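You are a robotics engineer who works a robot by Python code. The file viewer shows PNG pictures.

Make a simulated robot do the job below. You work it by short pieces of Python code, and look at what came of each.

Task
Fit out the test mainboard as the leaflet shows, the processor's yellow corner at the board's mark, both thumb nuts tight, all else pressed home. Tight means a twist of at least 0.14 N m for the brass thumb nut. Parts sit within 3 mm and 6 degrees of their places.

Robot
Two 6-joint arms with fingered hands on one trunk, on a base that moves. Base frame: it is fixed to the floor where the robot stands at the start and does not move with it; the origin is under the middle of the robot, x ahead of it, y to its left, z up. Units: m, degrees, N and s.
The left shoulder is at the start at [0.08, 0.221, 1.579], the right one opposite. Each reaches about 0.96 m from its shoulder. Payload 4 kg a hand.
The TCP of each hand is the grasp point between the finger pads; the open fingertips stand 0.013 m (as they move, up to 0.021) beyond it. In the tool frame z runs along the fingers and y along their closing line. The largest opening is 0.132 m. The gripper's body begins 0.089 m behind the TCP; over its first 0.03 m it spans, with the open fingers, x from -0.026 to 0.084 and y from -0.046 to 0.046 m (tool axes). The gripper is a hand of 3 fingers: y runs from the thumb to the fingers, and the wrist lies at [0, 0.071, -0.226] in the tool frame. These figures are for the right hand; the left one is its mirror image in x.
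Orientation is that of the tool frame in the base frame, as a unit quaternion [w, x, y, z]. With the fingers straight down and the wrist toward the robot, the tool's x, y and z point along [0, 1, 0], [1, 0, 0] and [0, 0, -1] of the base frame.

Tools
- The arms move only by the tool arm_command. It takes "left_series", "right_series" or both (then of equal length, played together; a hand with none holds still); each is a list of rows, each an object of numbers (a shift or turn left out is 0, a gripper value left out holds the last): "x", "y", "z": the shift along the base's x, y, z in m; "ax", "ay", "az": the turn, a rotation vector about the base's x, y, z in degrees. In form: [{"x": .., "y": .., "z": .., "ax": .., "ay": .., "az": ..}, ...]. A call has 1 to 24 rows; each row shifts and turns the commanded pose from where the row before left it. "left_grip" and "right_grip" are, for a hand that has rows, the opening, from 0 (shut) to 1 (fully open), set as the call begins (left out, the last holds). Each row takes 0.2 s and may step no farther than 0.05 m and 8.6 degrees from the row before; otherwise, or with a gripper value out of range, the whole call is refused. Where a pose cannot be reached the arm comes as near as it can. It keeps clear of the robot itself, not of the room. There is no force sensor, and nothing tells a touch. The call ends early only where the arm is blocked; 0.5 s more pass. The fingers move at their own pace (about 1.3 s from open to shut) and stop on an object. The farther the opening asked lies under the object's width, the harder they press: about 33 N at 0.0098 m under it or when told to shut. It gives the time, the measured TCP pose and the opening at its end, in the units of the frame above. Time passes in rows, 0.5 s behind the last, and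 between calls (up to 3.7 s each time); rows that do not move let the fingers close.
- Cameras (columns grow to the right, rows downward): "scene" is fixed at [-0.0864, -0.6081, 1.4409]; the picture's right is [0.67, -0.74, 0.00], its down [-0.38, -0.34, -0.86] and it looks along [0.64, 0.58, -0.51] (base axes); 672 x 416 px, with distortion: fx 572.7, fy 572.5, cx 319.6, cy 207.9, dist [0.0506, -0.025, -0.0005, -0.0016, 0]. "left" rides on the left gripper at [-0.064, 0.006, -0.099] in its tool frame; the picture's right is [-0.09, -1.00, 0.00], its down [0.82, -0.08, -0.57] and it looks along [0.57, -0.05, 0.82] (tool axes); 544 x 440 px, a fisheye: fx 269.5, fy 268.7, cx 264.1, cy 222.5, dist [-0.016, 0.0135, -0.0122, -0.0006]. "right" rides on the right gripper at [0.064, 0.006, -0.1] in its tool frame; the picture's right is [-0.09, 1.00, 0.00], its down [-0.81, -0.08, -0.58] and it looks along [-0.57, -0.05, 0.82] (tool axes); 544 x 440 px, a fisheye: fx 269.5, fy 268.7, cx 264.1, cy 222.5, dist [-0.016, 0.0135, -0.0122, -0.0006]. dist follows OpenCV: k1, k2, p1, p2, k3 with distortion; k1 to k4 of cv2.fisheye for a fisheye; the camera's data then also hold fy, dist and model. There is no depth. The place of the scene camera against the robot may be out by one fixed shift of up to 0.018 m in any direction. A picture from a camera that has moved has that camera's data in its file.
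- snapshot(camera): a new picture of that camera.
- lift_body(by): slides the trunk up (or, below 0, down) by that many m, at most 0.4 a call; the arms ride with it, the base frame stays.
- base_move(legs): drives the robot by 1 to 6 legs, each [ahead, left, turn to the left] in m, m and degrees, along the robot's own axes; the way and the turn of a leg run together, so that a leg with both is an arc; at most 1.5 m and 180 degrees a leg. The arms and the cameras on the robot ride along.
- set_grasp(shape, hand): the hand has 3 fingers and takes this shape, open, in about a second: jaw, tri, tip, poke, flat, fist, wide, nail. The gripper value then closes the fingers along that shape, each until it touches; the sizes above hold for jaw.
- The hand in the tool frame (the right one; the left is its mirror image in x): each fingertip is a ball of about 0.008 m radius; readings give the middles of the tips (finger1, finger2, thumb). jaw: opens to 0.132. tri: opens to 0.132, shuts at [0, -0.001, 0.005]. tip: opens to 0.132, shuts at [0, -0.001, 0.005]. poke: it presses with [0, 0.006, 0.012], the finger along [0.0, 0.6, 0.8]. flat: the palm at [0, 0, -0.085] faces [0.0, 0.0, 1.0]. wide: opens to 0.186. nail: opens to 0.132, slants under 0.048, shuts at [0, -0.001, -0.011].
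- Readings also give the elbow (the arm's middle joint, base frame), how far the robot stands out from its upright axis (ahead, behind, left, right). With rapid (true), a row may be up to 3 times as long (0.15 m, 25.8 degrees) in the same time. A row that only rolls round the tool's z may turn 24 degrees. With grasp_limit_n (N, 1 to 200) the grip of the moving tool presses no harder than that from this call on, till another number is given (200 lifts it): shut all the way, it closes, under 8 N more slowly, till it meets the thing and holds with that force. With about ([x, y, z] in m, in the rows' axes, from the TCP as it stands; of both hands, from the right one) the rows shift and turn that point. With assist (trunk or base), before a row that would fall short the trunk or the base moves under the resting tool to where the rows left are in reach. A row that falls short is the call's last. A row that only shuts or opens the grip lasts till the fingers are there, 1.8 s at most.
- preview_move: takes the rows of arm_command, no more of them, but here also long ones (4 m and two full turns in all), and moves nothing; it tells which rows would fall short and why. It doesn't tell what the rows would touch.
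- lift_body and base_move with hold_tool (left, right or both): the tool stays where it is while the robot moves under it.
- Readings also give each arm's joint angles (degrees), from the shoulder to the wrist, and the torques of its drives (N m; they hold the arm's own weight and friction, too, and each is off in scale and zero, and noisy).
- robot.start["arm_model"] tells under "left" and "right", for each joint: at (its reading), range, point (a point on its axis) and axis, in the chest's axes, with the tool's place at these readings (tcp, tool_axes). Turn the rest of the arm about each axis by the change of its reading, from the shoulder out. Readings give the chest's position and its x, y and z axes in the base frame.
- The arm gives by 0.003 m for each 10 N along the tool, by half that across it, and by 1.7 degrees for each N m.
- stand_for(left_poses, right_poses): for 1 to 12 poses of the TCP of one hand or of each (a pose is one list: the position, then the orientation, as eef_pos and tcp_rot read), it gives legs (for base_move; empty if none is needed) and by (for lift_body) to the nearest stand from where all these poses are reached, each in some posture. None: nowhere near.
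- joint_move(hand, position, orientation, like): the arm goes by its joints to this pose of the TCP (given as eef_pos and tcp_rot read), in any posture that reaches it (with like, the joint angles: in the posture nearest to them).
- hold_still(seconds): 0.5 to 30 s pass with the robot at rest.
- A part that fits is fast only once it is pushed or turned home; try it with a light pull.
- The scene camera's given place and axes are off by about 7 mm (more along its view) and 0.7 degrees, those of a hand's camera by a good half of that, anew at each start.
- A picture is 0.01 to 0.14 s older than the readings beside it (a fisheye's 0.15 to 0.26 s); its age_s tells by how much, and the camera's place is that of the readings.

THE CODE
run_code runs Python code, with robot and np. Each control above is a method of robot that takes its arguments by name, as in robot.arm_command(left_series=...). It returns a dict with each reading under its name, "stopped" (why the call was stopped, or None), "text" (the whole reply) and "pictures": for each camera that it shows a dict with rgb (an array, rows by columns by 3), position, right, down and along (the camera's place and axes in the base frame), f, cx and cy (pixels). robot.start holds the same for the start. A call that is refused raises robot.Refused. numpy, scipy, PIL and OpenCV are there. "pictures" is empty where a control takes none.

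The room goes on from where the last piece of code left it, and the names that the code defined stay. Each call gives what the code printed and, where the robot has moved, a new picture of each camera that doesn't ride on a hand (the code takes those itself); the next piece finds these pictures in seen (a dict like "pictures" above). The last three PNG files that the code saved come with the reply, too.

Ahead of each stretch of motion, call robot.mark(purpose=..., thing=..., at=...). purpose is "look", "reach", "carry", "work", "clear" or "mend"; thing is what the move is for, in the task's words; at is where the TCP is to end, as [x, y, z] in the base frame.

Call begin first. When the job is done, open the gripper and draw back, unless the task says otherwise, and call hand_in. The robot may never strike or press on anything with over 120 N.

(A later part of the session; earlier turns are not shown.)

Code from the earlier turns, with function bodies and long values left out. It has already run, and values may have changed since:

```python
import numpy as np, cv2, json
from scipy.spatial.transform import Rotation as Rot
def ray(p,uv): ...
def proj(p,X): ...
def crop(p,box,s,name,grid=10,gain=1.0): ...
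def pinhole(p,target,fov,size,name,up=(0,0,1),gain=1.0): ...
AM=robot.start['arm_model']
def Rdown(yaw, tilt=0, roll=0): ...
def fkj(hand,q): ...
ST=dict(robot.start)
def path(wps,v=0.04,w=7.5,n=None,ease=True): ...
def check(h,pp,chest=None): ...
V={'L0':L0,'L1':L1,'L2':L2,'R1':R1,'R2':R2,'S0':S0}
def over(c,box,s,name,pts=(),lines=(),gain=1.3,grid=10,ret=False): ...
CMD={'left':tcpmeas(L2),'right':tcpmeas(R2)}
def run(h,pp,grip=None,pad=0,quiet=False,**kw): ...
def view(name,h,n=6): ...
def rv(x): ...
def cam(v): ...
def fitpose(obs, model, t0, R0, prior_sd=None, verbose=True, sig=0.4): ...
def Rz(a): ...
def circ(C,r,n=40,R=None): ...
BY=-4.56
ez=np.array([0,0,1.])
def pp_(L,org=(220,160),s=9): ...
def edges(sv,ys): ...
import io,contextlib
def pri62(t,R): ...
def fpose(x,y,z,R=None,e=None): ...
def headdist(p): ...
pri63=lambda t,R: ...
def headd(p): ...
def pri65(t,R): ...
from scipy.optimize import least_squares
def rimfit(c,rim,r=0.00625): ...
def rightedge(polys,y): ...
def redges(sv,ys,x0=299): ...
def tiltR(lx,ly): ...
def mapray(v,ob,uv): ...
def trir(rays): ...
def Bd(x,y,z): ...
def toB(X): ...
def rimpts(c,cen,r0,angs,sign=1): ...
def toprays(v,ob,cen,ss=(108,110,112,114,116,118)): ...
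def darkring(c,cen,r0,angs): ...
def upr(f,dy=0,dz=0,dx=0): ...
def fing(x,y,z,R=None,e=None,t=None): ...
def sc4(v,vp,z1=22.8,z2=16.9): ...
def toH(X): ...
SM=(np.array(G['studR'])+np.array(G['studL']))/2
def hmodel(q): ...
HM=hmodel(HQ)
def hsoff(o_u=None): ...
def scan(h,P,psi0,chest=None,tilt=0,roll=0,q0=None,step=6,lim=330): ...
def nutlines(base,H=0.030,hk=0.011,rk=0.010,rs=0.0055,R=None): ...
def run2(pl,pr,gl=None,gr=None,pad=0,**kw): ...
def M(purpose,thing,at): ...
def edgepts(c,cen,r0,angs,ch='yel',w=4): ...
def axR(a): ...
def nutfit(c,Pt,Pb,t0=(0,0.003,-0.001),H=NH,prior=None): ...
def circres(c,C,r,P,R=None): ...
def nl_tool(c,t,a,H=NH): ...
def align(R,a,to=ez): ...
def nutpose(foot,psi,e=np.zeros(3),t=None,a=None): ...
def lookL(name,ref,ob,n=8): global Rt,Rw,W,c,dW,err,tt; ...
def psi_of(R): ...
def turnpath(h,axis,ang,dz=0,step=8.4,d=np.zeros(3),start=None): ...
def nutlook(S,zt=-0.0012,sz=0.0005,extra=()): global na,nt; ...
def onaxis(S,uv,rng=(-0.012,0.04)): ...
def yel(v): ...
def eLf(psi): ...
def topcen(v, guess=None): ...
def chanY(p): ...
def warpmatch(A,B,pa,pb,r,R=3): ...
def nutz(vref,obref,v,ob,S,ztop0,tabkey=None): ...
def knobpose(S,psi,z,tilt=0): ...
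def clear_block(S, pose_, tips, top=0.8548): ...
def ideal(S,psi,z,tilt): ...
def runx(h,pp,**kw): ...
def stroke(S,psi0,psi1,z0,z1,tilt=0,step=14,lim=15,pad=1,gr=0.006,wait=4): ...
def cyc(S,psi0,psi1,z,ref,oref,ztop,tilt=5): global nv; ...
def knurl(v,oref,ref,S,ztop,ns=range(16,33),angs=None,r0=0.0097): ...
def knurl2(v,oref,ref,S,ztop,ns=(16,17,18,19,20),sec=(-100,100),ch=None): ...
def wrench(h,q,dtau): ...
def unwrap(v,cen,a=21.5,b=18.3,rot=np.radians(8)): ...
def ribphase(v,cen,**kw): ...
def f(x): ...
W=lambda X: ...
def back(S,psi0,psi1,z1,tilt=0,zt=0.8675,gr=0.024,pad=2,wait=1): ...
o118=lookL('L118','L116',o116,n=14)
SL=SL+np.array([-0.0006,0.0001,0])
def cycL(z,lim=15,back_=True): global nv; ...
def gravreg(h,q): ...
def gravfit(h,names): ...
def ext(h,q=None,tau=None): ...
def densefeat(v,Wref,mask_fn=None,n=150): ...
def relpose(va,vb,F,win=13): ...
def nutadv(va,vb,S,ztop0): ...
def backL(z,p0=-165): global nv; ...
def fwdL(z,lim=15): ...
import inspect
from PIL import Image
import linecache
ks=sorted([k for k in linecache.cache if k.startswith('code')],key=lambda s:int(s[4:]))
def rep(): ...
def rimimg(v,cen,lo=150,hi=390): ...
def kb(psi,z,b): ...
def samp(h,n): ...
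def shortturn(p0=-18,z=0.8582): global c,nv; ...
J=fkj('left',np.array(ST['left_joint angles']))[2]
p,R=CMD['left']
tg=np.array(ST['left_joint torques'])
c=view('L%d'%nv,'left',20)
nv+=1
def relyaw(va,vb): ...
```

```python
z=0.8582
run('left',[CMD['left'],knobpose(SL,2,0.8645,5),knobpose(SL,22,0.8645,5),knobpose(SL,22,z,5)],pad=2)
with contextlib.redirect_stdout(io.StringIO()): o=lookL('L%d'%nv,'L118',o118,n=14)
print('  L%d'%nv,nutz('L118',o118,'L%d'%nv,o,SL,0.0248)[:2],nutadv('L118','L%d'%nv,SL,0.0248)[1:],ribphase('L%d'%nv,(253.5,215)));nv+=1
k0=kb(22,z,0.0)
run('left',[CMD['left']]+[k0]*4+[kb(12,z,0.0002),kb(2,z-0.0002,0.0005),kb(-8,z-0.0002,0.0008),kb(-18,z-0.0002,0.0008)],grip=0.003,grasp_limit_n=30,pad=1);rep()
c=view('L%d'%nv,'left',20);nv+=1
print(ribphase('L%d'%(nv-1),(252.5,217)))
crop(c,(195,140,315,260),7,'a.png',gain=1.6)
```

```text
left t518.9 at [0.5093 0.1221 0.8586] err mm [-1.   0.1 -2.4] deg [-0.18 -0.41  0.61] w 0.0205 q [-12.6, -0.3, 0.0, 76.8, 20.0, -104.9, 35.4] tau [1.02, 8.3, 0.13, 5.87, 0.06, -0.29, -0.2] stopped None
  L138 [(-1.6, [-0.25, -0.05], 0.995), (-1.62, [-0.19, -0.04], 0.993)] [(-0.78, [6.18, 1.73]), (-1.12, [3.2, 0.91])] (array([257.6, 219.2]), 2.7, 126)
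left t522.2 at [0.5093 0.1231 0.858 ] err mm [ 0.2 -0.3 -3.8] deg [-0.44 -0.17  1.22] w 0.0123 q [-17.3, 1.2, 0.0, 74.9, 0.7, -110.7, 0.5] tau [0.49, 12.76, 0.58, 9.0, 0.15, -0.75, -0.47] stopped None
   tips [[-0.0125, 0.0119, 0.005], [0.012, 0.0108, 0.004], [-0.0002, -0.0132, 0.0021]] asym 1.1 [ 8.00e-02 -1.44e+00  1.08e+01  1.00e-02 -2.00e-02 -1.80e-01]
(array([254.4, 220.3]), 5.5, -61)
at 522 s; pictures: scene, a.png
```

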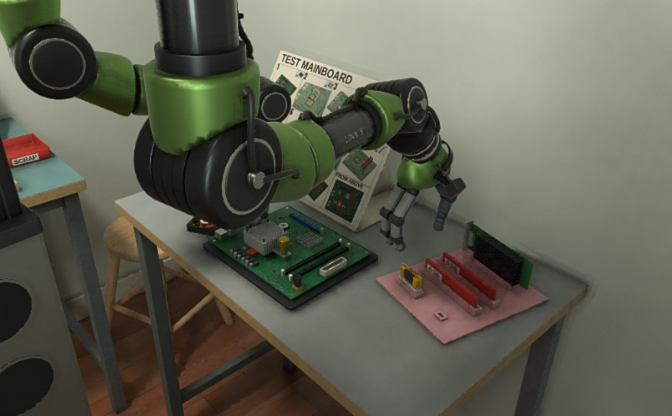

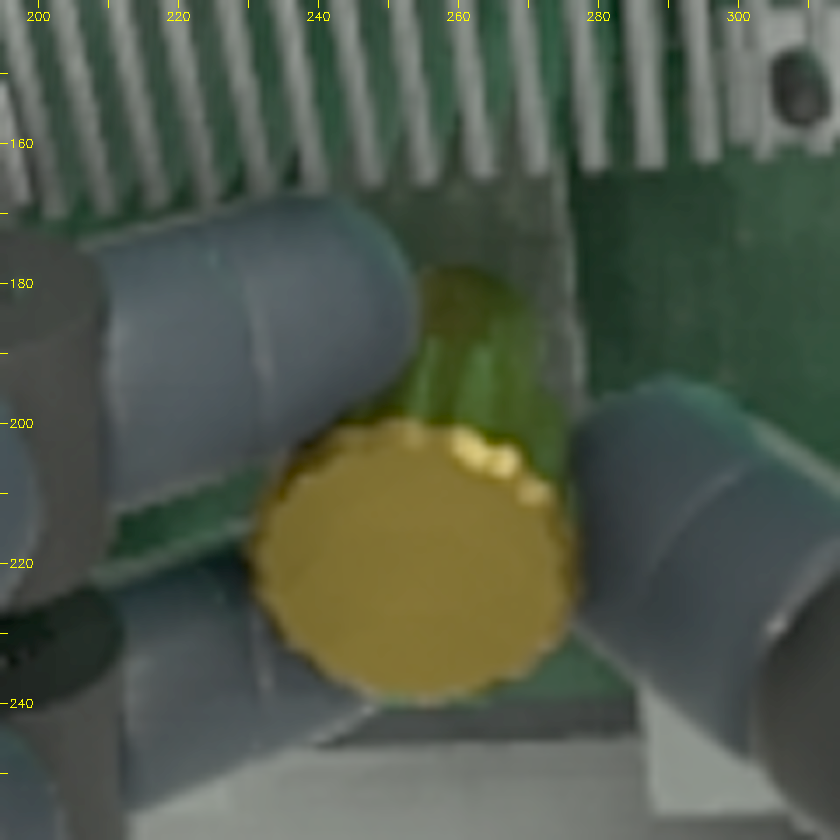

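```python
run('left',[CMD['left'],kb(-25,z-0.0002,0.0006)],pad=2);rep()
c=view('L%d'%nv,'left',20);nv+=1
print(nv,ribphase('L%d'%(nv-2),(252.5,217)),ribphase('L%d'%(nv-1),(252.5,217)))
ims=[over(cam(v),(205,160,300,250),6,'b.png',gain=1.5) for v in('L%d'%(nv-2),'L%d'%(nv-1))];Image.fromarray(np.hstack(ims)).save('b.png')
```

```text
left t522.8 at [0.5106 0.1245 0.8584] err mm [ 1.5  0.5 -3.6] deg [-0.65  0.09  0.86] w 0.0123 q [-18.2, 1.2, 0.0, 75.0, -3.1, -110.7, -6.2] tau [-0.2, 11.79, 0.06, 8.44, 0.05, -1.08, -0.6] stopped None
   tips [[-0.0125, 0.0119, 0.005], [0.012, 0.0105, 0.0038], [-0.0002, -0.0132, 0.0021]] asym 1.4 [-1.53 -1.9  10.75  0.16 -0.05 -0.33]
141 (array([254.4, 220.3]), 5.5, -61) (array([254.3, 219.7]), 5.8, -65)
at 523 s; pictures: scene, b.png
```

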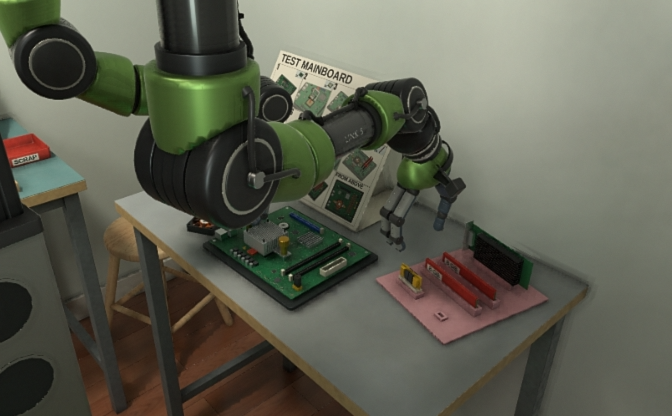

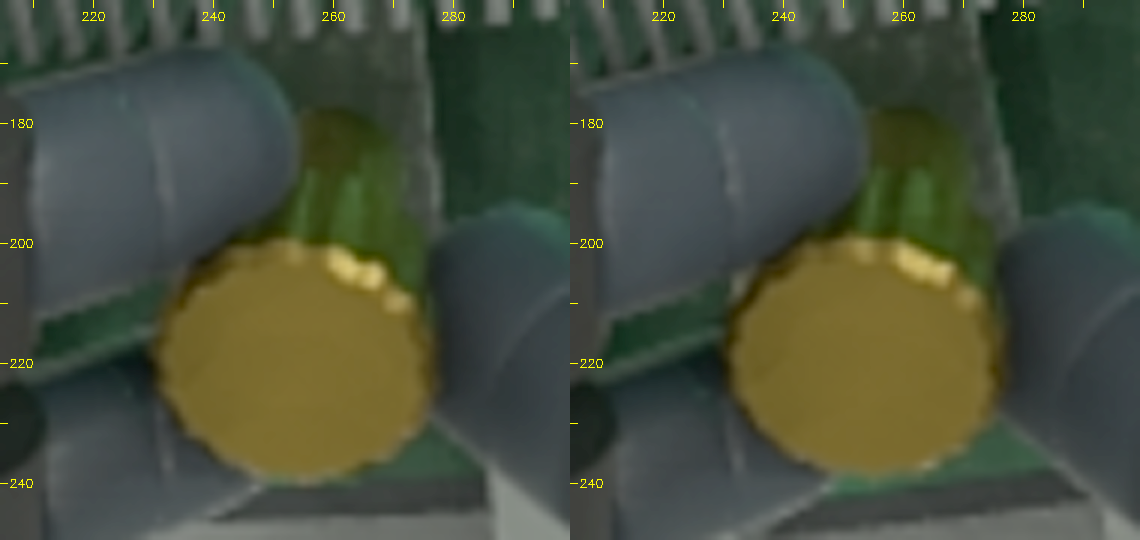

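```python
def relpose2(va,vb,F,win=13):
    ca,cb=cam(va),cam(vb);f=lambda c_:(255*(cv2.cvtColor(c_['rgb'],cv2.COLOR_RGB2GRAY)/255.)**0.6).astype(np.uint8)
    P=np.array([x[0] for x in F],np.float32);X=np.array([x[1] for x in F]);X0=X.mean(0);x=np.zeros(6);kind=np.array([q[2] for q in F])
    T=lambda x,Y:X0+(np.array(Y)-X0)@rv(x[3:]).T+x[:3]
    for lvl,w_,sel in((3,25,kind=='b'),(0,win,kind!='')):
        Q0=proj(cb,T(x,X)).astype(np.float32)
        Q,st_,e=cv2.calcOpticalFlowPyrLK(f(ca),f(cb),P,Q0.copy(),winSize=(w_,w_),maxLevel=lvl,flags=cv2.OPTFLOW_USE_INITIAL_FLOW,criteria=(3,50,0.001))
        ok=(st_[:,0]==1)&sel
        for sc in(1.0,0.15):
            s=least_squares(lambda x:np.r_[((proj(cb,T(x,X[ok]))-Q[ok])/sc).ravel(),x[3:]/0.3],x,x_scale=1e-3,loss='cauchy');x=s.x
    r=np.linalg.norm(proj(cb,T(x,X[ok]))-Q[ok],axis=1)
    return (lambda Y:T(x,Y)),(int((r<0.3).sum()),len(r),float(round(np.median(r),2)),int(((r<0.3)&(kind[ok]=='h')).sum()))
relpose_old=relpose;relpose=relpose2
for a,b in(('L118','L123'),('L123','L124'),('L124','L125'),('L125','L128'),('L128','L131'),('L131','L138'),('L128','L138'),('L125','L138'),('L133','L139'),('L134','L139')):
    print(a,b,nutadv(a,b,SL,0.0235))
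```

```text
L118 L123 [(36, 224, 0.84, 10), (-1.32, [-1.62, -0.29]), (-0.84, [-0.8, -0.14])]
L123 L124 [(131, 224, 0.2, 84), (-0.22, [-0.13, -0.03]), (-0.2, [-0.06, -0.01])]
L124 L125 [(116, 231, 0.28, 68), (-0.3, [-0.14, -0.03]), (-0.46, [-0.2, -0.05])]
L125 L128 [(99, 221, 0.39, 56), (-0.1, [0.37, 0.09]), (-0.02, [-0.18, -0.04])]
L128 L131 [(114, 231, 0.3, 64), (0.1, [0.34, 0.06]), (-0.12, [0.09, 0.02])]
L131 L138 [(67, 232, 0.51, 33), (-0.04, [0.29, 0.05]), (-0.02, [0.44, 0.09])]
L128 L138 [(47, 231, 0.67, 11), (0.0, [0.74, 0.14]), (-0.36, [0.54, 0.1])]
L125 L138 [(47, 221, 0.65, 14), (-0.24, [0.98, 0.23]), (-0.36, [0.43, 0.1])]
L133 L139 [(72, 214, 0.51, 39), (-0.32, [0.69, 0.16]), (-1.76, [2.41, 0.55])]
L134 L139 [(67, 184, 0.4, 45), (-0.04, [0.34, 0.08]), (-0.62, [0.64, 0.14])]
at 523 s; pictures: none, as the robot has not moved
```

```python
back(SL,-25,22,z,tilt=5,zt=0.8645,gr=0.023,pad=0,wait=1)
k0=kb(22,z,0.0)
run('left',[CMD['left']]+[k0]*4+[kb(12,z,0.0002),kb(2,z,0.0004),kb(-8,z,0.0006)],grip=0.003,grasp_limit_n=30,pad=1);rep()
view('L%d'%nv,'left',20);nv+=1
run('left',[CMD['left'],kb(-18,z,0.0006)],pad=1);rep()
c=view('L%d'%nv,'left',20);nv+=1
print(nv,ribphase('L%d'%(nv-2),(252.5,217)),ribphase('L%d'%(nv-1),(252.5,217)))
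ims=[over(cam(v),(205,160,300,250),6,'b.png',gain=1.5) for v in('L%d'%(nv-2),'L%d'%(nv-1))];Image.fromarray(np.hstack(ims)).save('b.png')
```

```text
left t525.3 at [0.5102 0.1221 0.8591] err mm [-0.1  0.1 -1.9] deg [-0.23 -0.08  0.35] w 0.0234 q [-12.6, -0.2, 0.0, 76.5, 20.1, -105.1, 35.2] tau [1.41, 9.4, 0.48, 5.49, 0.09, -0.25, -0.28] stopped None
left t528.1 at [0.5098 0.1239 0.859 ] err mm [ 0.5  0.9 -2.8] deg [-0.42 -0.09  0.84] w 0.0117 q [-16.0, 1.1, 0.0, 75.0, 5.8, -110.4, 9.2] tau [-0.25, 11.9, 0.41, 6.89, 0.51, -0.4, -0.72] stopped None
   tips [[-0.0113, 0.0125, 0.0045], [0.0117, 0.011, 0.0036], [0.0007, -0.0133, 0.0026]] asym 1.5 [ 0.99 -3.32  3.87  0.11  0.17 -0.33]
left t528.9 at [0.5087 0.1247 0.8588] err mm [-0.4  1.1 -3.2] deg [-0.4  -0.02  0.81] w 0.0117 q [-17.3, 1.3, 0.0, 74.8, 0.5, -110.9, 0.2] tau [-1.04, 10.86, 0.45, 7.14, 0.82, -0.37, -0.8] stopped None
   tips [[-0.0113, 0.0125, 0.0045], [0.0114, 0.009, 0.0036], [0.0007, -0.0133, 0.0026]] asym 3.5 [-0.7  -5.11  3.9   0.15 -0.05 -0.28]
143 (array([254.1, 218.3]), 7.5, 90) (array([253.7, 218.2]), 6.0, 107)
at 529 s; pictures: scene, b.png
```

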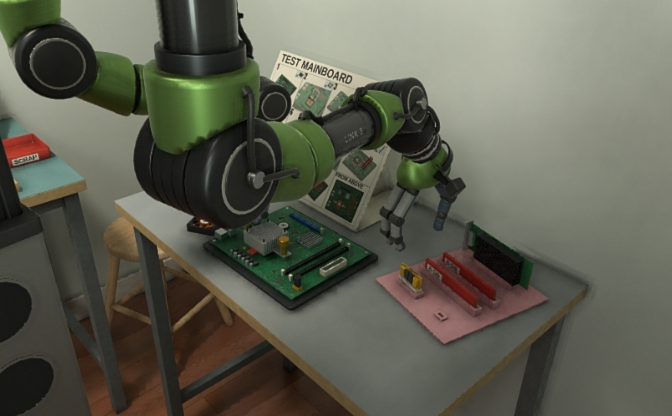

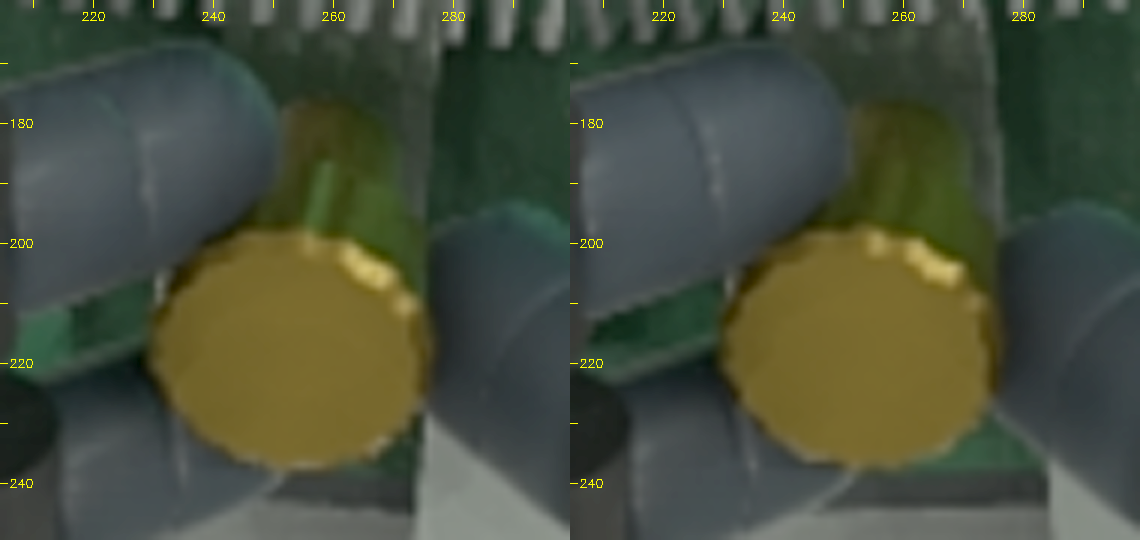

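```python
names=[k for k in ['L0','L1','L2','L3','L4','L81','L84','L88','L89','L117','R85','R86','R87','L47','L49','R7'] if k in V]
ims=[]
for k in names:
    im=cv2.resize(V[k]['rgb'],(340,275),interpolation=cv2.INTER_AREA).copy();cv2.putText(im,k,(3,16),0,.6,(255,255,0),2);ims.append(im)
while len(ims)%4: ims.append(np.zeros_like(ims[0]))
Image.fromarray(np.vstack([np.hstack(ims[i:i+4]) for i in range(0,len(ims),4)])).save('a.png')
```

```text
at 529 s; pictures: a.png
```

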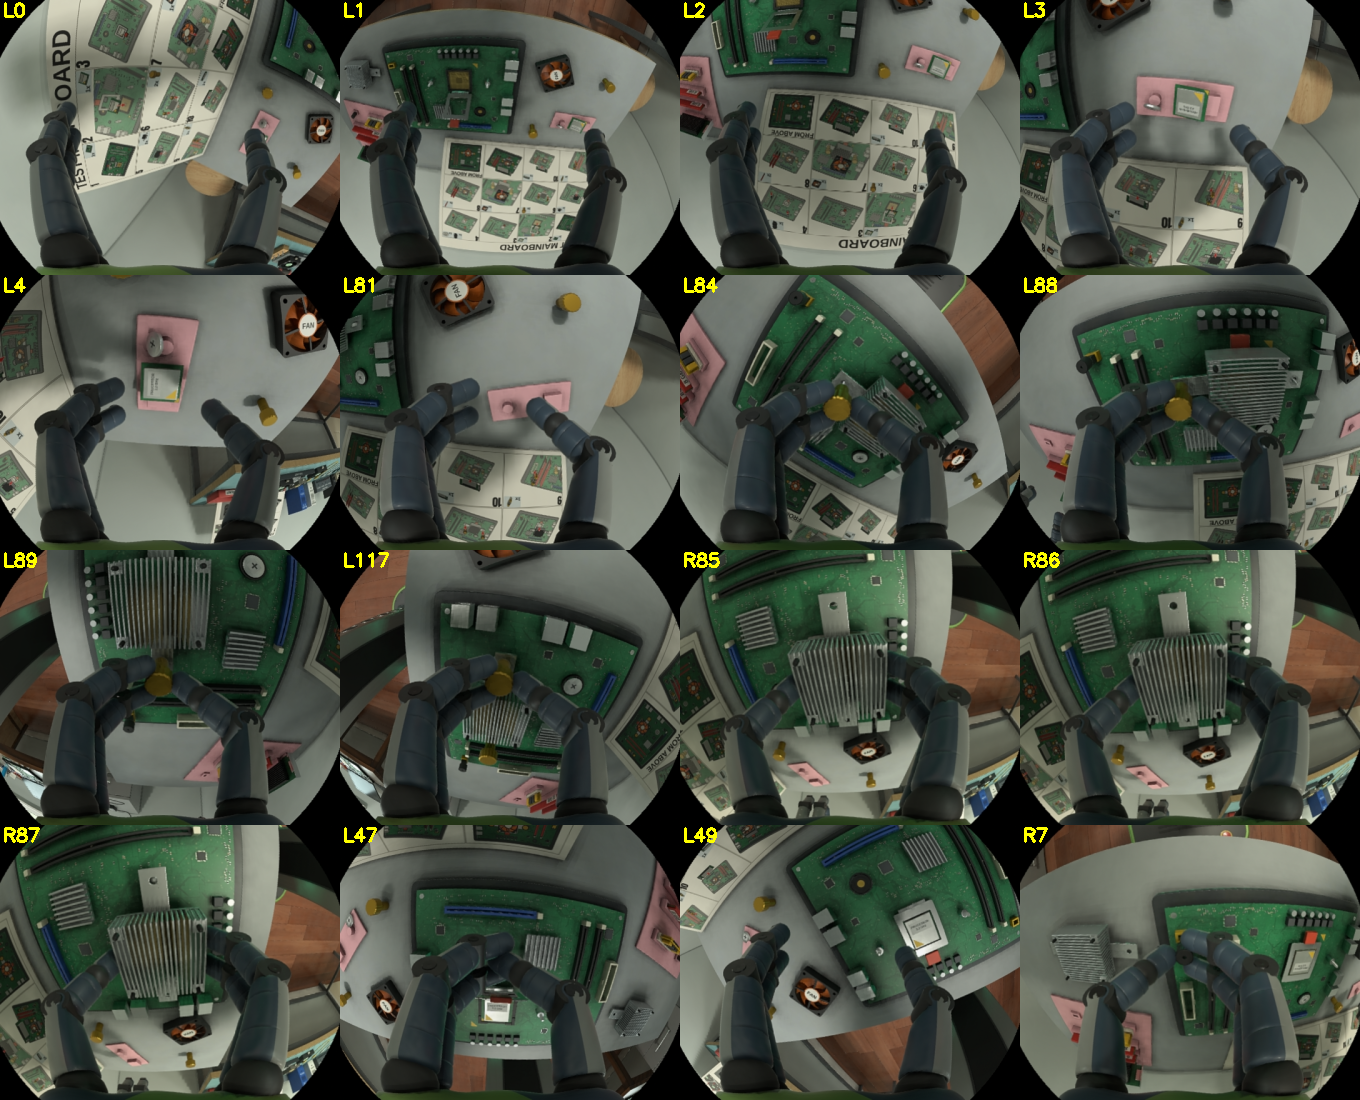

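```python
def pin(v,uv,fov,size=600,gain=1.3):
    c_=cam(v);X=c_['position']+ray(c_,[uv])[0]
    return pinhole(c_,X,fov,size,'b.png',gain=gain)
a=pin('L0',(305,52),22);b=pin('L2',(258,258),20);d=pin('L2',(178,178),18);e=pin('L127',(275,370),26)
Image.fromarray(np.vstack([np.hstack([a,b]),np.hstack([d,e])])).save('a.png')
a=pin('L137',(20,165),26);b=pin('L127',(190,352),24);d=pin('L117',(490,290),30);e=pin('L137',(45,258),22)
Image.fromarray(np.vstack([np.hstack([a,b]),np.hstack([d,e])])).save('b.png')
```

```text
at 529 s; pictures: a.png, b.png
```

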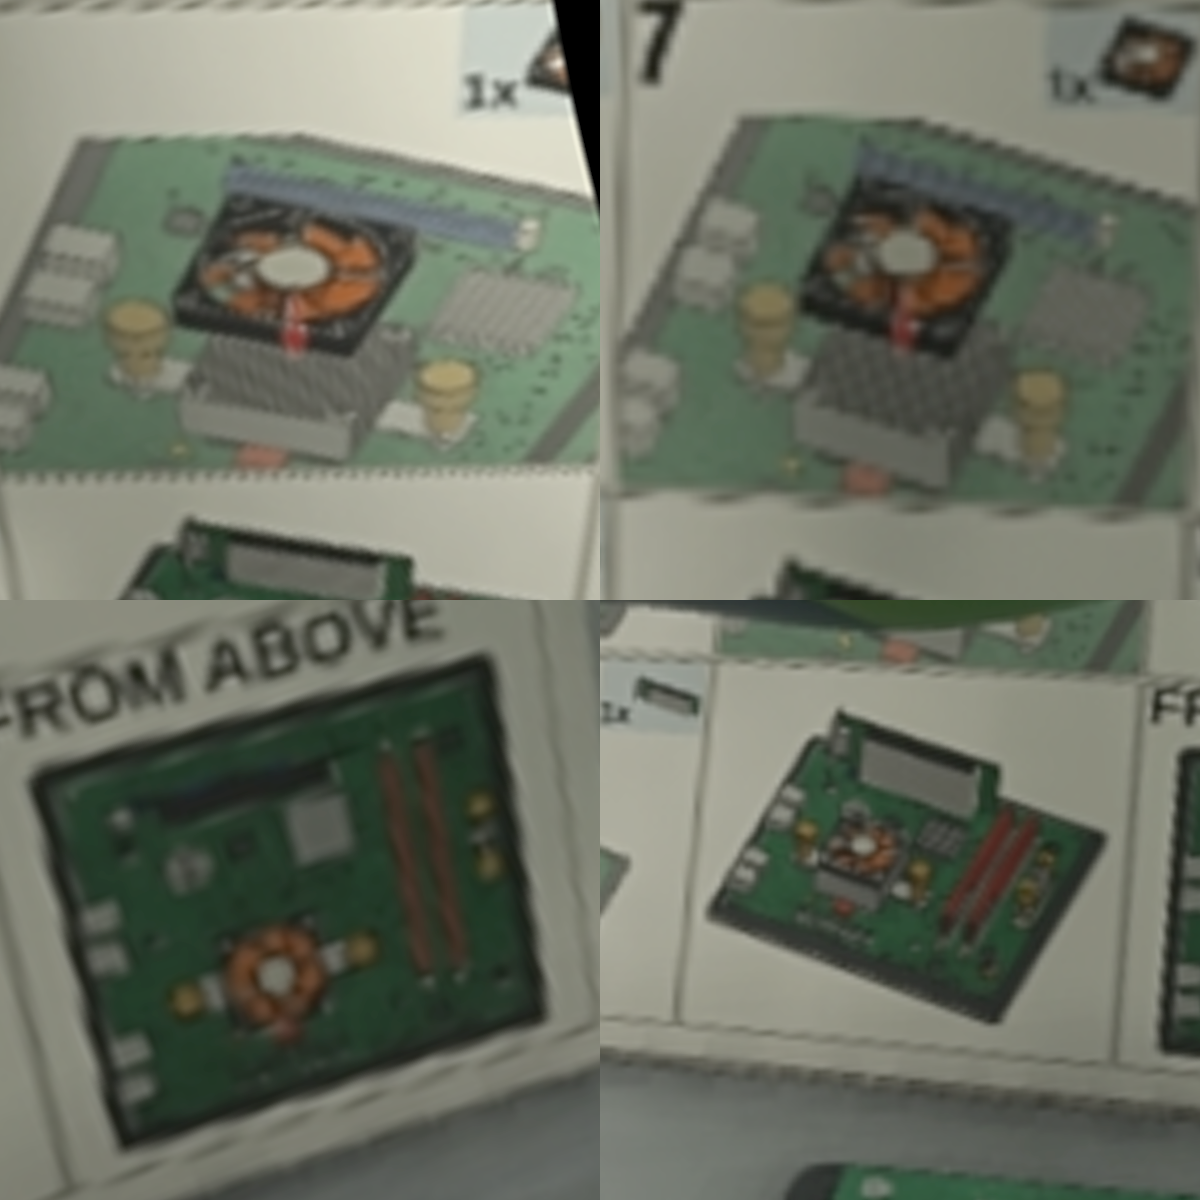

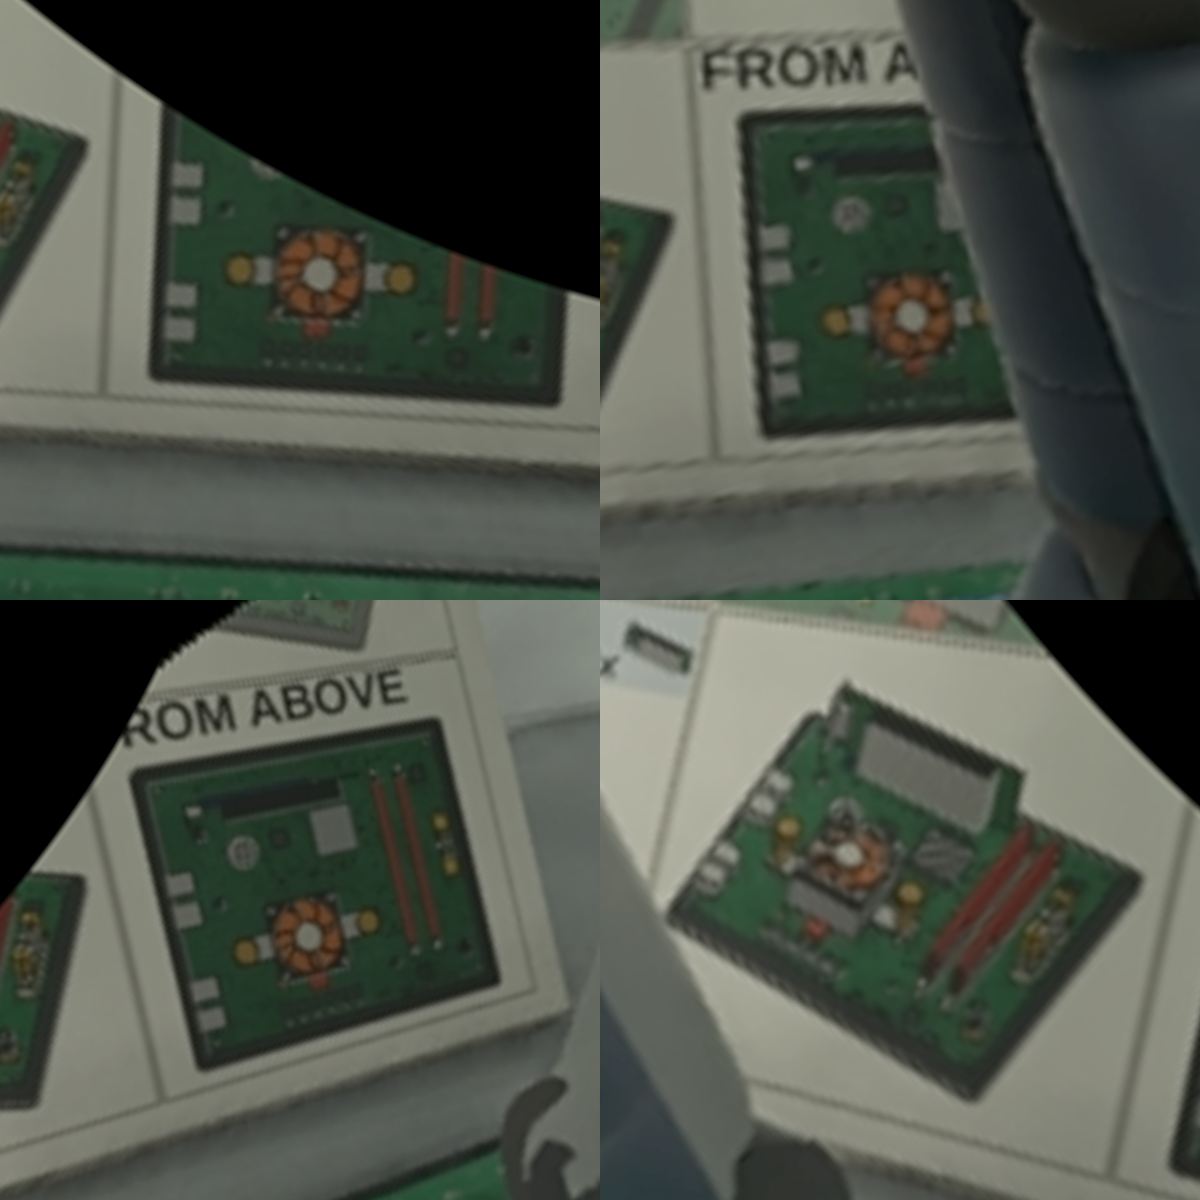

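```python
a=over(cam('L127'),(385,110,495,225),8,'a.png',gain=1.8)
b=over(cam('L137'),(255,245,365,330),8,'b.png',gain=1.8)
d=over(cam('L137'),(150,5,330,180),6,'c.png',gain=1.3)
print(HM)
```

```text
{'hR': array([ 0.        , -0.05211095,  0.00617441]), 'hL': array([0.        , 0.05211095, 0.00617441]), 'pNR': array([-0.0250419, -0.0250419,  0.0335382]), 'tNR': array([-0.02999847, -0.02999847,  0.02876072]), 'tabRN': array([-0.00914326, -0.06115317,  0.00617441]), 'pNL': array([-0.0250419,  0.0250419,  0.0335382]), 'tNL': array([-0.02999847,  0.02999847,  0.02876072]), 'tabLN': array([-0.00914326,  0.06115317,  0.00617441]), 'pFR': array([ 0.0250419, -0.0250419,  0.0335382]), 'tFR': array([ 0.02999847, -0.02999847,  0.02876072]), 'tabRF': array([ 0.00914326, -0.06115317,  0.00617441]), 'pFL': array([0.0250419, 0.0250419, 0.0335382]), 'tFL': array([0.02999847, 0.02999847, 0.02876072]), 'tabLF': array([0.00914326, 0.06115317, 0.00617441])}
at 529 s; pictures: a.png, b.png, c.png
```

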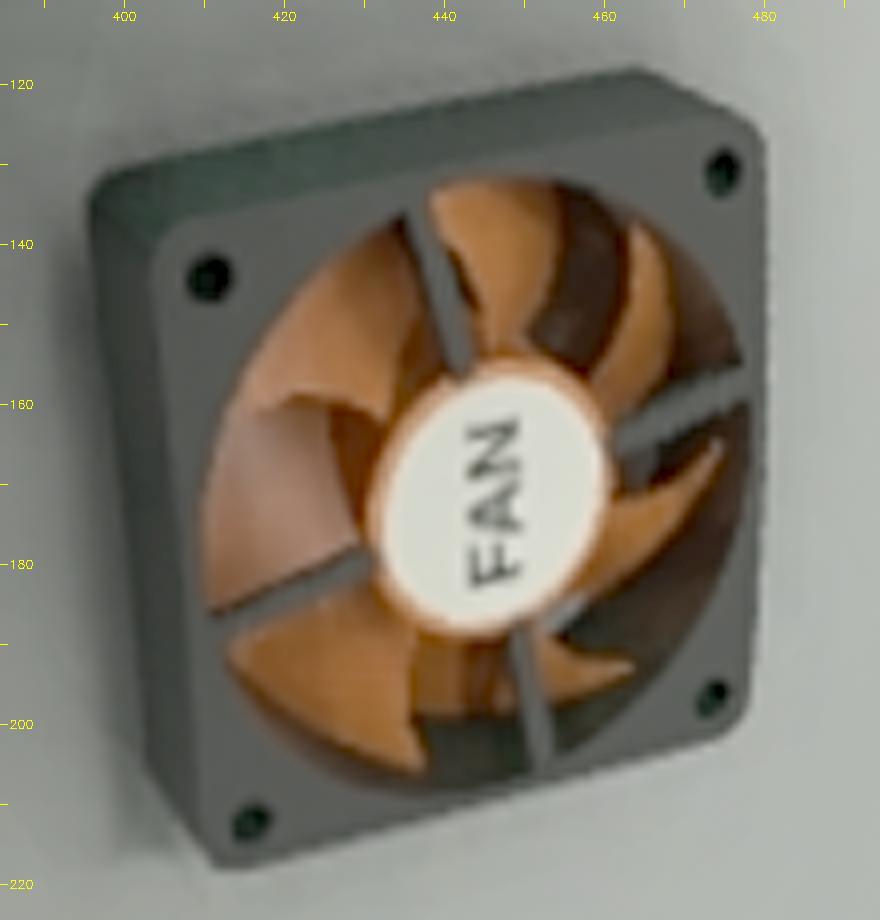

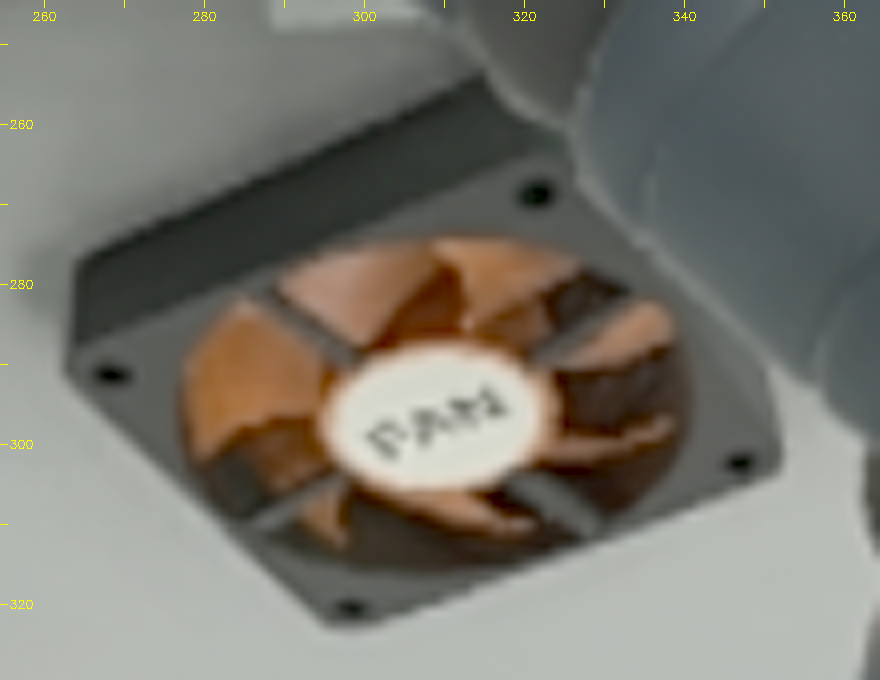

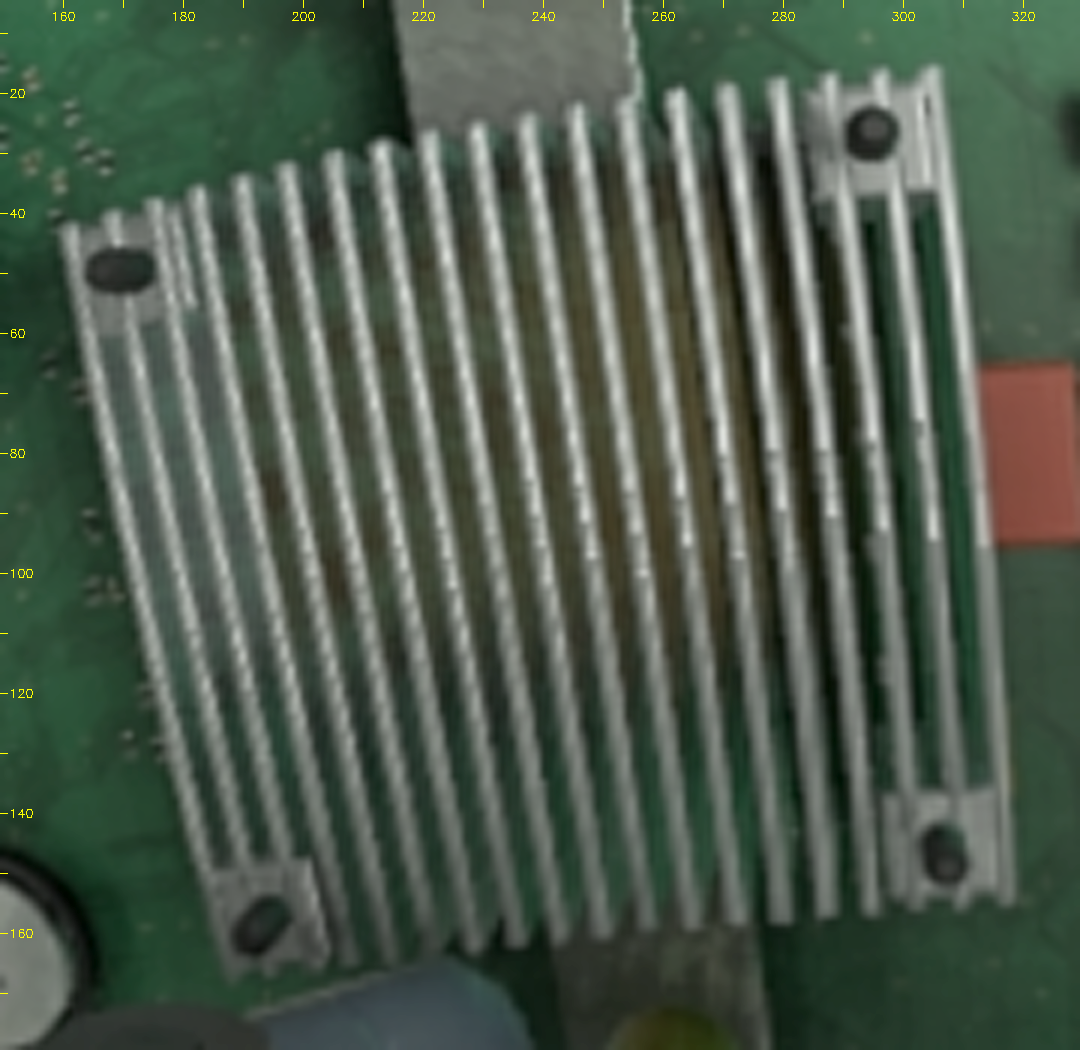

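```python
def P4(keys,pts,org,s): return dict(zip(keys,pp_(pts,org,s)))
FM={k:np.array(v)*0.025 for k,v in dict(NR=(-1,-1,0),NL=(-1,1,0),FL=(1,1,0),FR=(1,-1,0)).items()}
f127=P4(['NR','NL','FL','FR'],[(210,277),(723,172),(712,697),(251,822)],(385,110),8)
f137=P4(['NR','NL','FL','FR'],[(537,194),(741,463),(351,608),(111,374)],(255,245),8)
for ob in([(cam('L127'),f127)],[(cam('L137'),f137)],[(cam('L127'),f127),(cam('L137'),f137)]):
    tF,RF=fitpose(ob,FM,np.array([0.497,0.2417,0.815]),Rz(25),prior_sd=[.01,.01,.01,.01,.01,1])
def fanlines(t,R,T=0.015,a=0.030):
    return [[t+R@np.array([sx*a,sy*a,z]) for sx,sy in((1,1),(1,-1),(-1,-1),(-1,1),(1,1))] for z in(0,-T)]+[circ(t+R@FM[k],0.0019,R=R) for k in FM]
a=over(cam('L127'),(385,110,495,225),8,'a.png',gain=1.8,lines=fanlines(tF,RF))
h137=P4(['tFR','tNR','tNL','tFL'],[(68,222),(937,65),(1013,905),(229,982)],(150,5),6)
h137.update(P4(['pFR','pNR','pNL','pFL'],[(104,273),(877,127),(949,866),(250,937)],(150,5),6))
tH,RH=fitpose([(cam('L137'),h137)],HM,np.r_[SM[:2],0.826],Rz(BY),prior_sd=[.01,.01,.01,.01,.01,1])
print({k:(proj(cam('L137'),(tH+RH@HM[k])[None])[0]-h137[k]).round(1) for k in h137})
d=over(cam('L137'),(150,5,330,180),6,'c.png',gain=1.3,lines=[circ(tH+RH@(HM[k]-ez*z_),0.0015) for k in('pFR','pNR','pNL','pFL') for z_ in(0,0.0048)])
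```

```text
t [0.5035 0.2424 0.8154] ypr [2.052e+01 2.000e-02 1.100e-01] sd [0.29 0.54 0.76] [0.44 0.42 0.28] rms px 0.08
t [0.4982 0.2416 0.8152] ypr [ 2.36e+01 -2.00e-02 -1.00e-02] sd [0.19 1.13 0.98] [0.42 0.42 0.37] rms px 0.05
t [0.5018 0.2408 0.817 ] ypr [20.43 -0.08 -0.62] sd [1.   0.92 1.04] [0.69 0.64 0.57] rms px 2.16
t [0.5085 0.0716 0.8257] ypr [-4.53  0.06  0.07] sd [0.2  0.23 0.27] [0.47 0.38 0.15] rms px 0.41
{'tFR': array([-1.2,  0.6]), 'tNR': array([ 0.5, -0.1]), 'tNL': array([0.5, 0. ]), 'tFL': array([-0.2, -0.1]), 'pFR': array([ 0.5, -0.7]), 'pNR': array([-0.5,  0.3]), 'pNL': array([-0.3, -0.1]), 'pFL': array([0.2, 0. ])}
at 529 s; pictures: a.png, c.png
```

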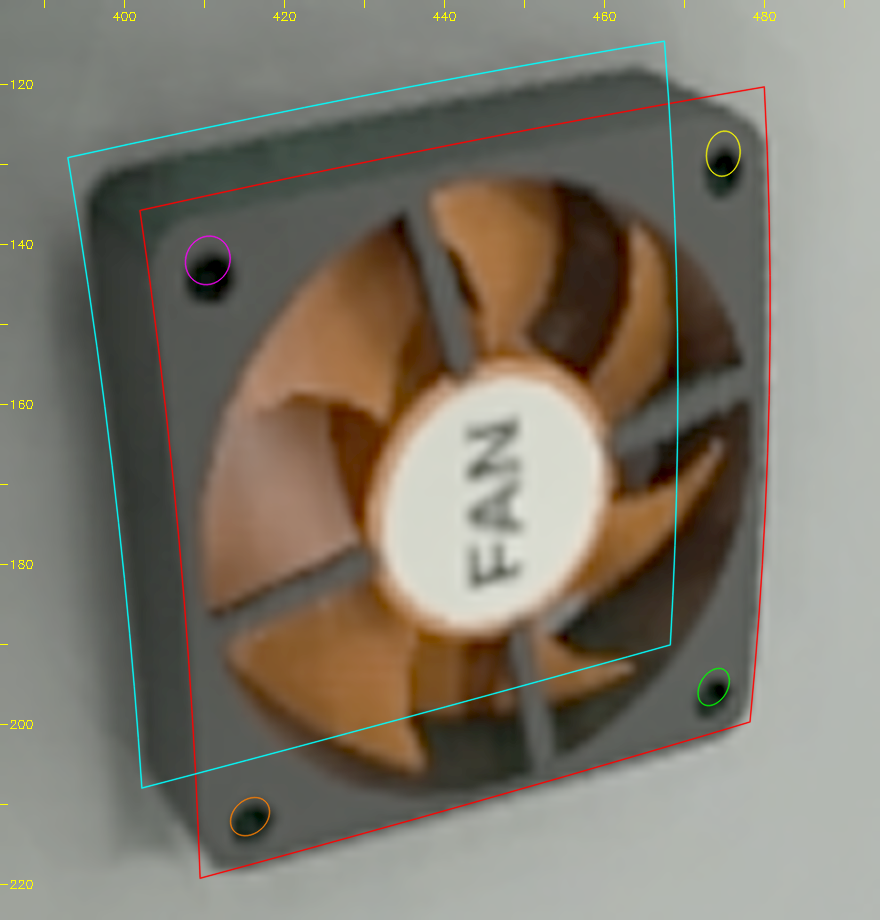

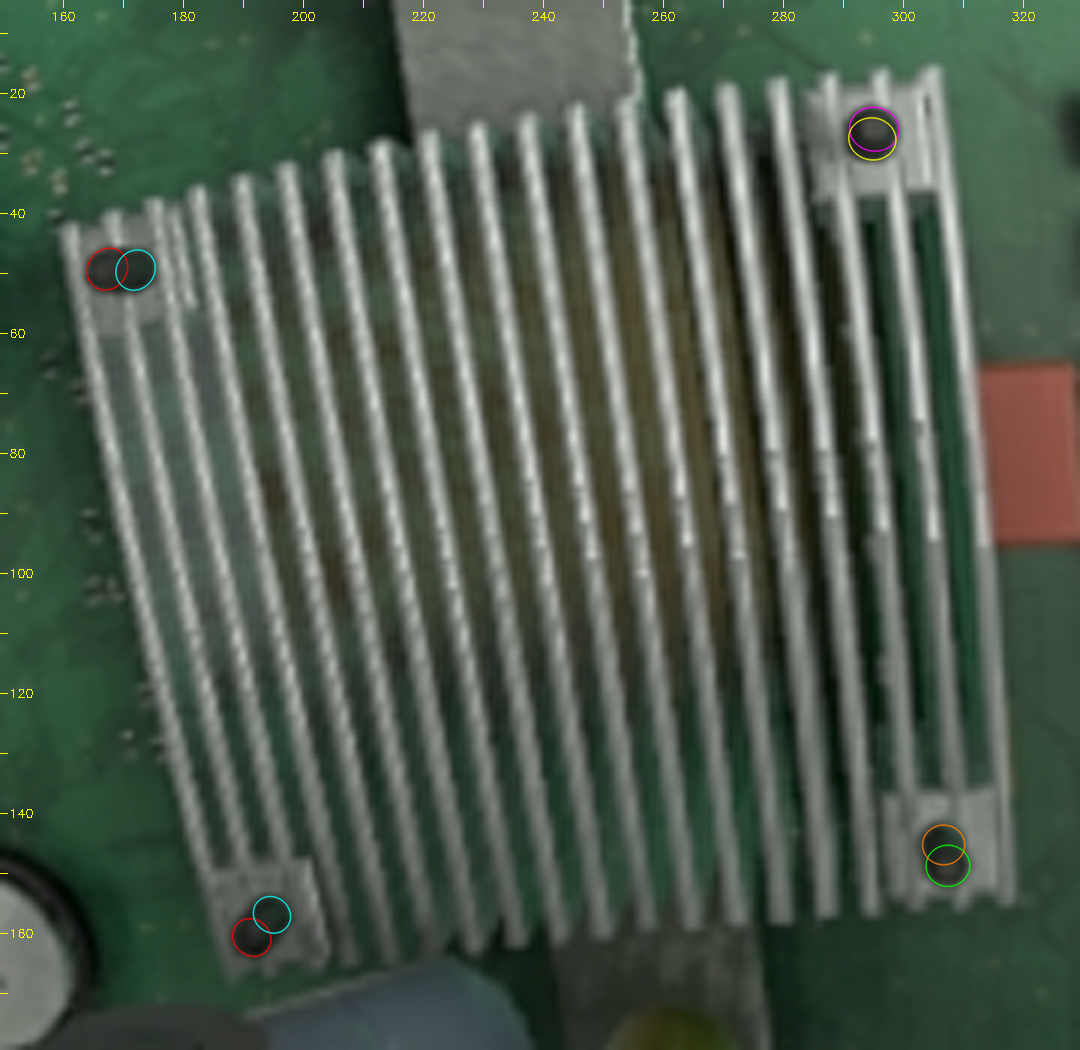

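```python
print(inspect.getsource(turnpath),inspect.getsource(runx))
tF,RF=fitpose([(cam('L137'),f137)],FM,np.array([0.497,0.2417,0.815]),Rz(25),prior_sd=[.01,.01,.01,.01,.01,1])
print(AM['left']['range'])
for P in([0.498,0.2416,0.816],[0.5085,0.0716,0.87],[0.5085,0.0716,0.895]):
    s=scan('left',P,-120,tilt=0,step=8);print(P,{k:v[0] for k,v in s.items()})
for v in V:
    if 'st' in V[v] and v[0] in 'LR':
        h='left' if v[0]=='L' else 'right';st=V[v]['st']
        if 0.05<st[h+'_width']<0.1 and int(''.join(ch for ch in v if ch.isdigit()))>80: print(v,st[h+'_width'],st[h+'_fingertips'])
```

```text
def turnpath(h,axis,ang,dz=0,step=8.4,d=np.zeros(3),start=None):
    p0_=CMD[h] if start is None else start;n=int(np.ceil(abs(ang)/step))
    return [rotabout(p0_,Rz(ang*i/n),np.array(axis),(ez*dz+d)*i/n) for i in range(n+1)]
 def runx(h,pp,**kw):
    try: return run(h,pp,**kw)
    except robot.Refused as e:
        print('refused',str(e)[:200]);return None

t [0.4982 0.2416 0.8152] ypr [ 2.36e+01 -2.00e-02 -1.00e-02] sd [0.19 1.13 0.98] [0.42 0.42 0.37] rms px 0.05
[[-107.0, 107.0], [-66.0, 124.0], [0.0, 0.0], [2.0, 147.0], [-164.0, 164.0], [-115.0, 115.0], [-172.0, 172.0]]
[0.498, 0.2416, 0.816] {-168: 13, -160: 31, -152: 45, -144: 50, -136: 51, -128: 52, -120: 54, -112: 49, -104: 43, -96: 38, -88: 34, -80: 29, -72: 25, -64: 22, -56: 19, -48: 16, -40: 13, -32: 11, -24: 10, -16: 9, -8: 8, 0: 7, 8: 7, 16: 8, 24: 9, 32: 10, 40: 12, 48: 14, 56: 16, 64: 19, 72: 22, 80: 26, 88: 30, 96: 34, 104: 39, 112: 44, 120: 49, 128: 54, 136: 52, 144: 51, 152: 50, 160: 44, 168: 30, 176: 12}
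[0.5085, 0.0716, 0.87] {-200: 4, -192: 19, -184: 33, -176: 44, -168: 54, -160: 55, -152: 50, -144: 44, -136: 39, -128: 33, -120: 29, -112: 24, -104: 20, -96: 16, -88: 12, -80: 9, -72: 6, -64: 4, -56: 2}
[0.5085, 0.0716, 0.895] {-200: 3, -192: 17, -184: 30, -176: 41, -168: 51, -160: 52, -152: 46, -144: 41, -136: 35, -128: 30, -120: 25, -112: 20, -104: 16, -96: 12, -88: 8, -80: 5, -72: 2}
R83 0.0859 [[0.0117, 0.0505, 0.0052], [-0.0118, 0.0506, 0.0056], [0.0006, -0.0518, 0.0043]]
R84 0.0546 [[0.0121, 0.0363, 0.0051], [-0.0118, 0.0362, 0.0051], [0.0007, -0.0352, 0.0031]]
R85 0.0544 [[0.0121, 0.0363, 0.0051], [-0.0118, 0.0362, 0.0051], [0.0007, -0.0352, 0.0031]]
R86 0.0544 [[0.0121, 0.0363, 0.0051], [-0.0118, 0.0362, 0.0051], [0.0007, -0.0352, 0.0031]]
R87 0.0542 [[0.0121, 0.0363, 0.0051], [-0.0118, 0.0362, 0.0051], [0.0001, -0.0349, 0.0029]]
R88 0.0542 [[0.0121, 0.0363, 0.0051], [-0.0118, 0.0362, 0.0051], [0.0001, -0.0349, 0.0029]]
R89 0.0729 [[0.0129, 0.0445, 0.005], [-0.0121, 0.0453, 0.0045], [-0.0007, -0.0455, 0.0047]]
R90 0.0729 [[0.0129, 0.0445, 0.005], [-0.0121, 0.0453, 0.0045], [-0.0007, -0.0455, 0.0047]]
at 529 s; pictures: none, as the robot has not moved
```

```python
p,R=CMD['left']
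M('clear','left brass thumb nut',[0.508,0.155,0.888])
pp=[(p,R),(p+ez*0.002,R),knobpose(SL,-18,0.8675,5),knobpose(SL,-38,0.872,5),(np.array([0.5095,0.135,0.883]),Rdown(-59,5)),(np.array([0.508,0.155,0.888]),Rdown(-80,5))]
PSF=23.6-180;pF=np.r_[tF[:2],0.816]
pp2=[pp[-1],(np.array([0.505,0.180,0.887]),Rdown(-102,5)),(np.array([0.502,0.208,0.880]),Rdown(-124,5)),(np.array([0.4995,0.230,0.868]),Rdown(-145,5)),(pF+[0.0003,-0.003,0.036],Rdown(-152.5,2)),(pF+ez*0.024,Rdown(PSF))]
print(check('left',pp+pp2))
assert min(check('left',pp+pp2)[0])>=1
run('left',pp,grip=0.024,grasp_limit_n=200)
M('reach','fan',pF)
run('left',pp2,grip=0.080,pad=3)
c=view('L%d'%nv,'left',10);print(nv);nv+=1
over(c,(140,60,400,290),4,'a.png',gain=1.5,lines=fanlines(tF,RF))
print(ST['left_fingertips'])
```

```text
([2, 2, 1, 1, 6, 14, 14, 28, 45, 43, 37, 34], array([  -2.,  -18.,    0.,   89.,  -28.,  -37., -137.]))
Traceback (most recent call last):
  File "code444", line 8, in <module>
    run('left',pp,grip=0.024,grasp_limit_n=200)
    ~~~^^^^^^^^^^^^^^^^^^^^^^^^^^^^^^^^^^^^^^^^
  File "code16", line 8, in run
    r=upd(robot.arm_command(**a,**kw)); CMD[h]=pp[-1]
          ~~~~~~~~~~~~~~~~~^^^^^^^^^^
Refused: row 3 steps farther than a row can; nothing moved
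at 529 s; pictures: scene
```

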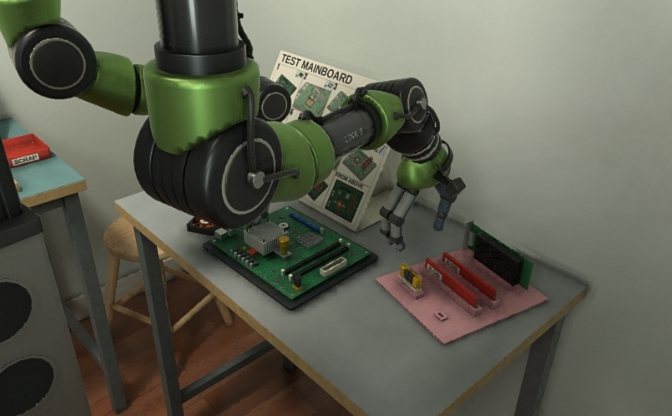

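```python
p,R=CMD['left']
M('clear','left brass thumb nut',[0.509,0.14,0.885])
pp=[(p,R),(p+ez*0.002,R)]+path([knobpose(SL,-19,0.8675,5),(np.array([0.5095,0.127,0.877]),Rdown(-43,6)),(np.array([0.509,0.14,0.886]),Rdown(-68,5))],w=8.45,ease=False)
pp2=path([pp[-1],(np.array([0.505,0.180,0.887]),Rdown(-100,3)),(np.array([0.5,0.225,0.873]),Rdown(-133,1)),(pF+ez*0.024,Rdown(PSF))],w=8.4)
print(len(pp),len(pp2),check('left',pp+pp2))
assert min(check('left',pp+pp2)[0])>=1
run('left',pp,grip=0.024,grasp_limit_n=200)
M('reach','fan',pF)
run('left',pp2,grip=0.080,pad=3)
c=view('L%d'%nv,'left',10);print(nv);nv+=1
over(c,(140,60,400,290),4,'a.png',gain=1.5,lines=fanlines(tF,RF))
print(ST['left_fingertips'])
```

```text
9 13 ([2, 2, 1, 1, 2, 3, 4, 6, 9, 9, 11, 15, 19, 24, 30, 36, 43, 50, 49, 48, 40, 34], array([  -2.,  -18.,    0.,   89.,  -28.,  -37., -137.]))
left t530.9 at [0.5081 0.1384 0.8842] err mm [-0.9 -1.6 -1.8] deg [-0.17  0.13  0.27] w 0.0255 q [-21.5, -3.2, 0.0, 84.2, -25.2, -105.3, -47.6] tau [0.62, 7.66, 0.62, 6.67, -0.49, -0.25, -0.18] stopped None
left t534.0 at [0.4972 0.2406 0.8386] err mm [-1.  -1.  -1.4] deg [-0.07  0.32  0.64] w 0.0793 q [-2.2, -17.9, 0.0, 88.3, -28.2, -37.2, -136.0] tau [0.94, 2.72, 0.51, 6.25, -0.43, 0.4, -0.13] stopped None
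143
[[-0.0117, 0.0476, 0.006], [0.0116, 0.0481, 0.0048], [-0.0007, -0.0486, 0.0044]]
at 534 s; pictures: scene, a.png
```

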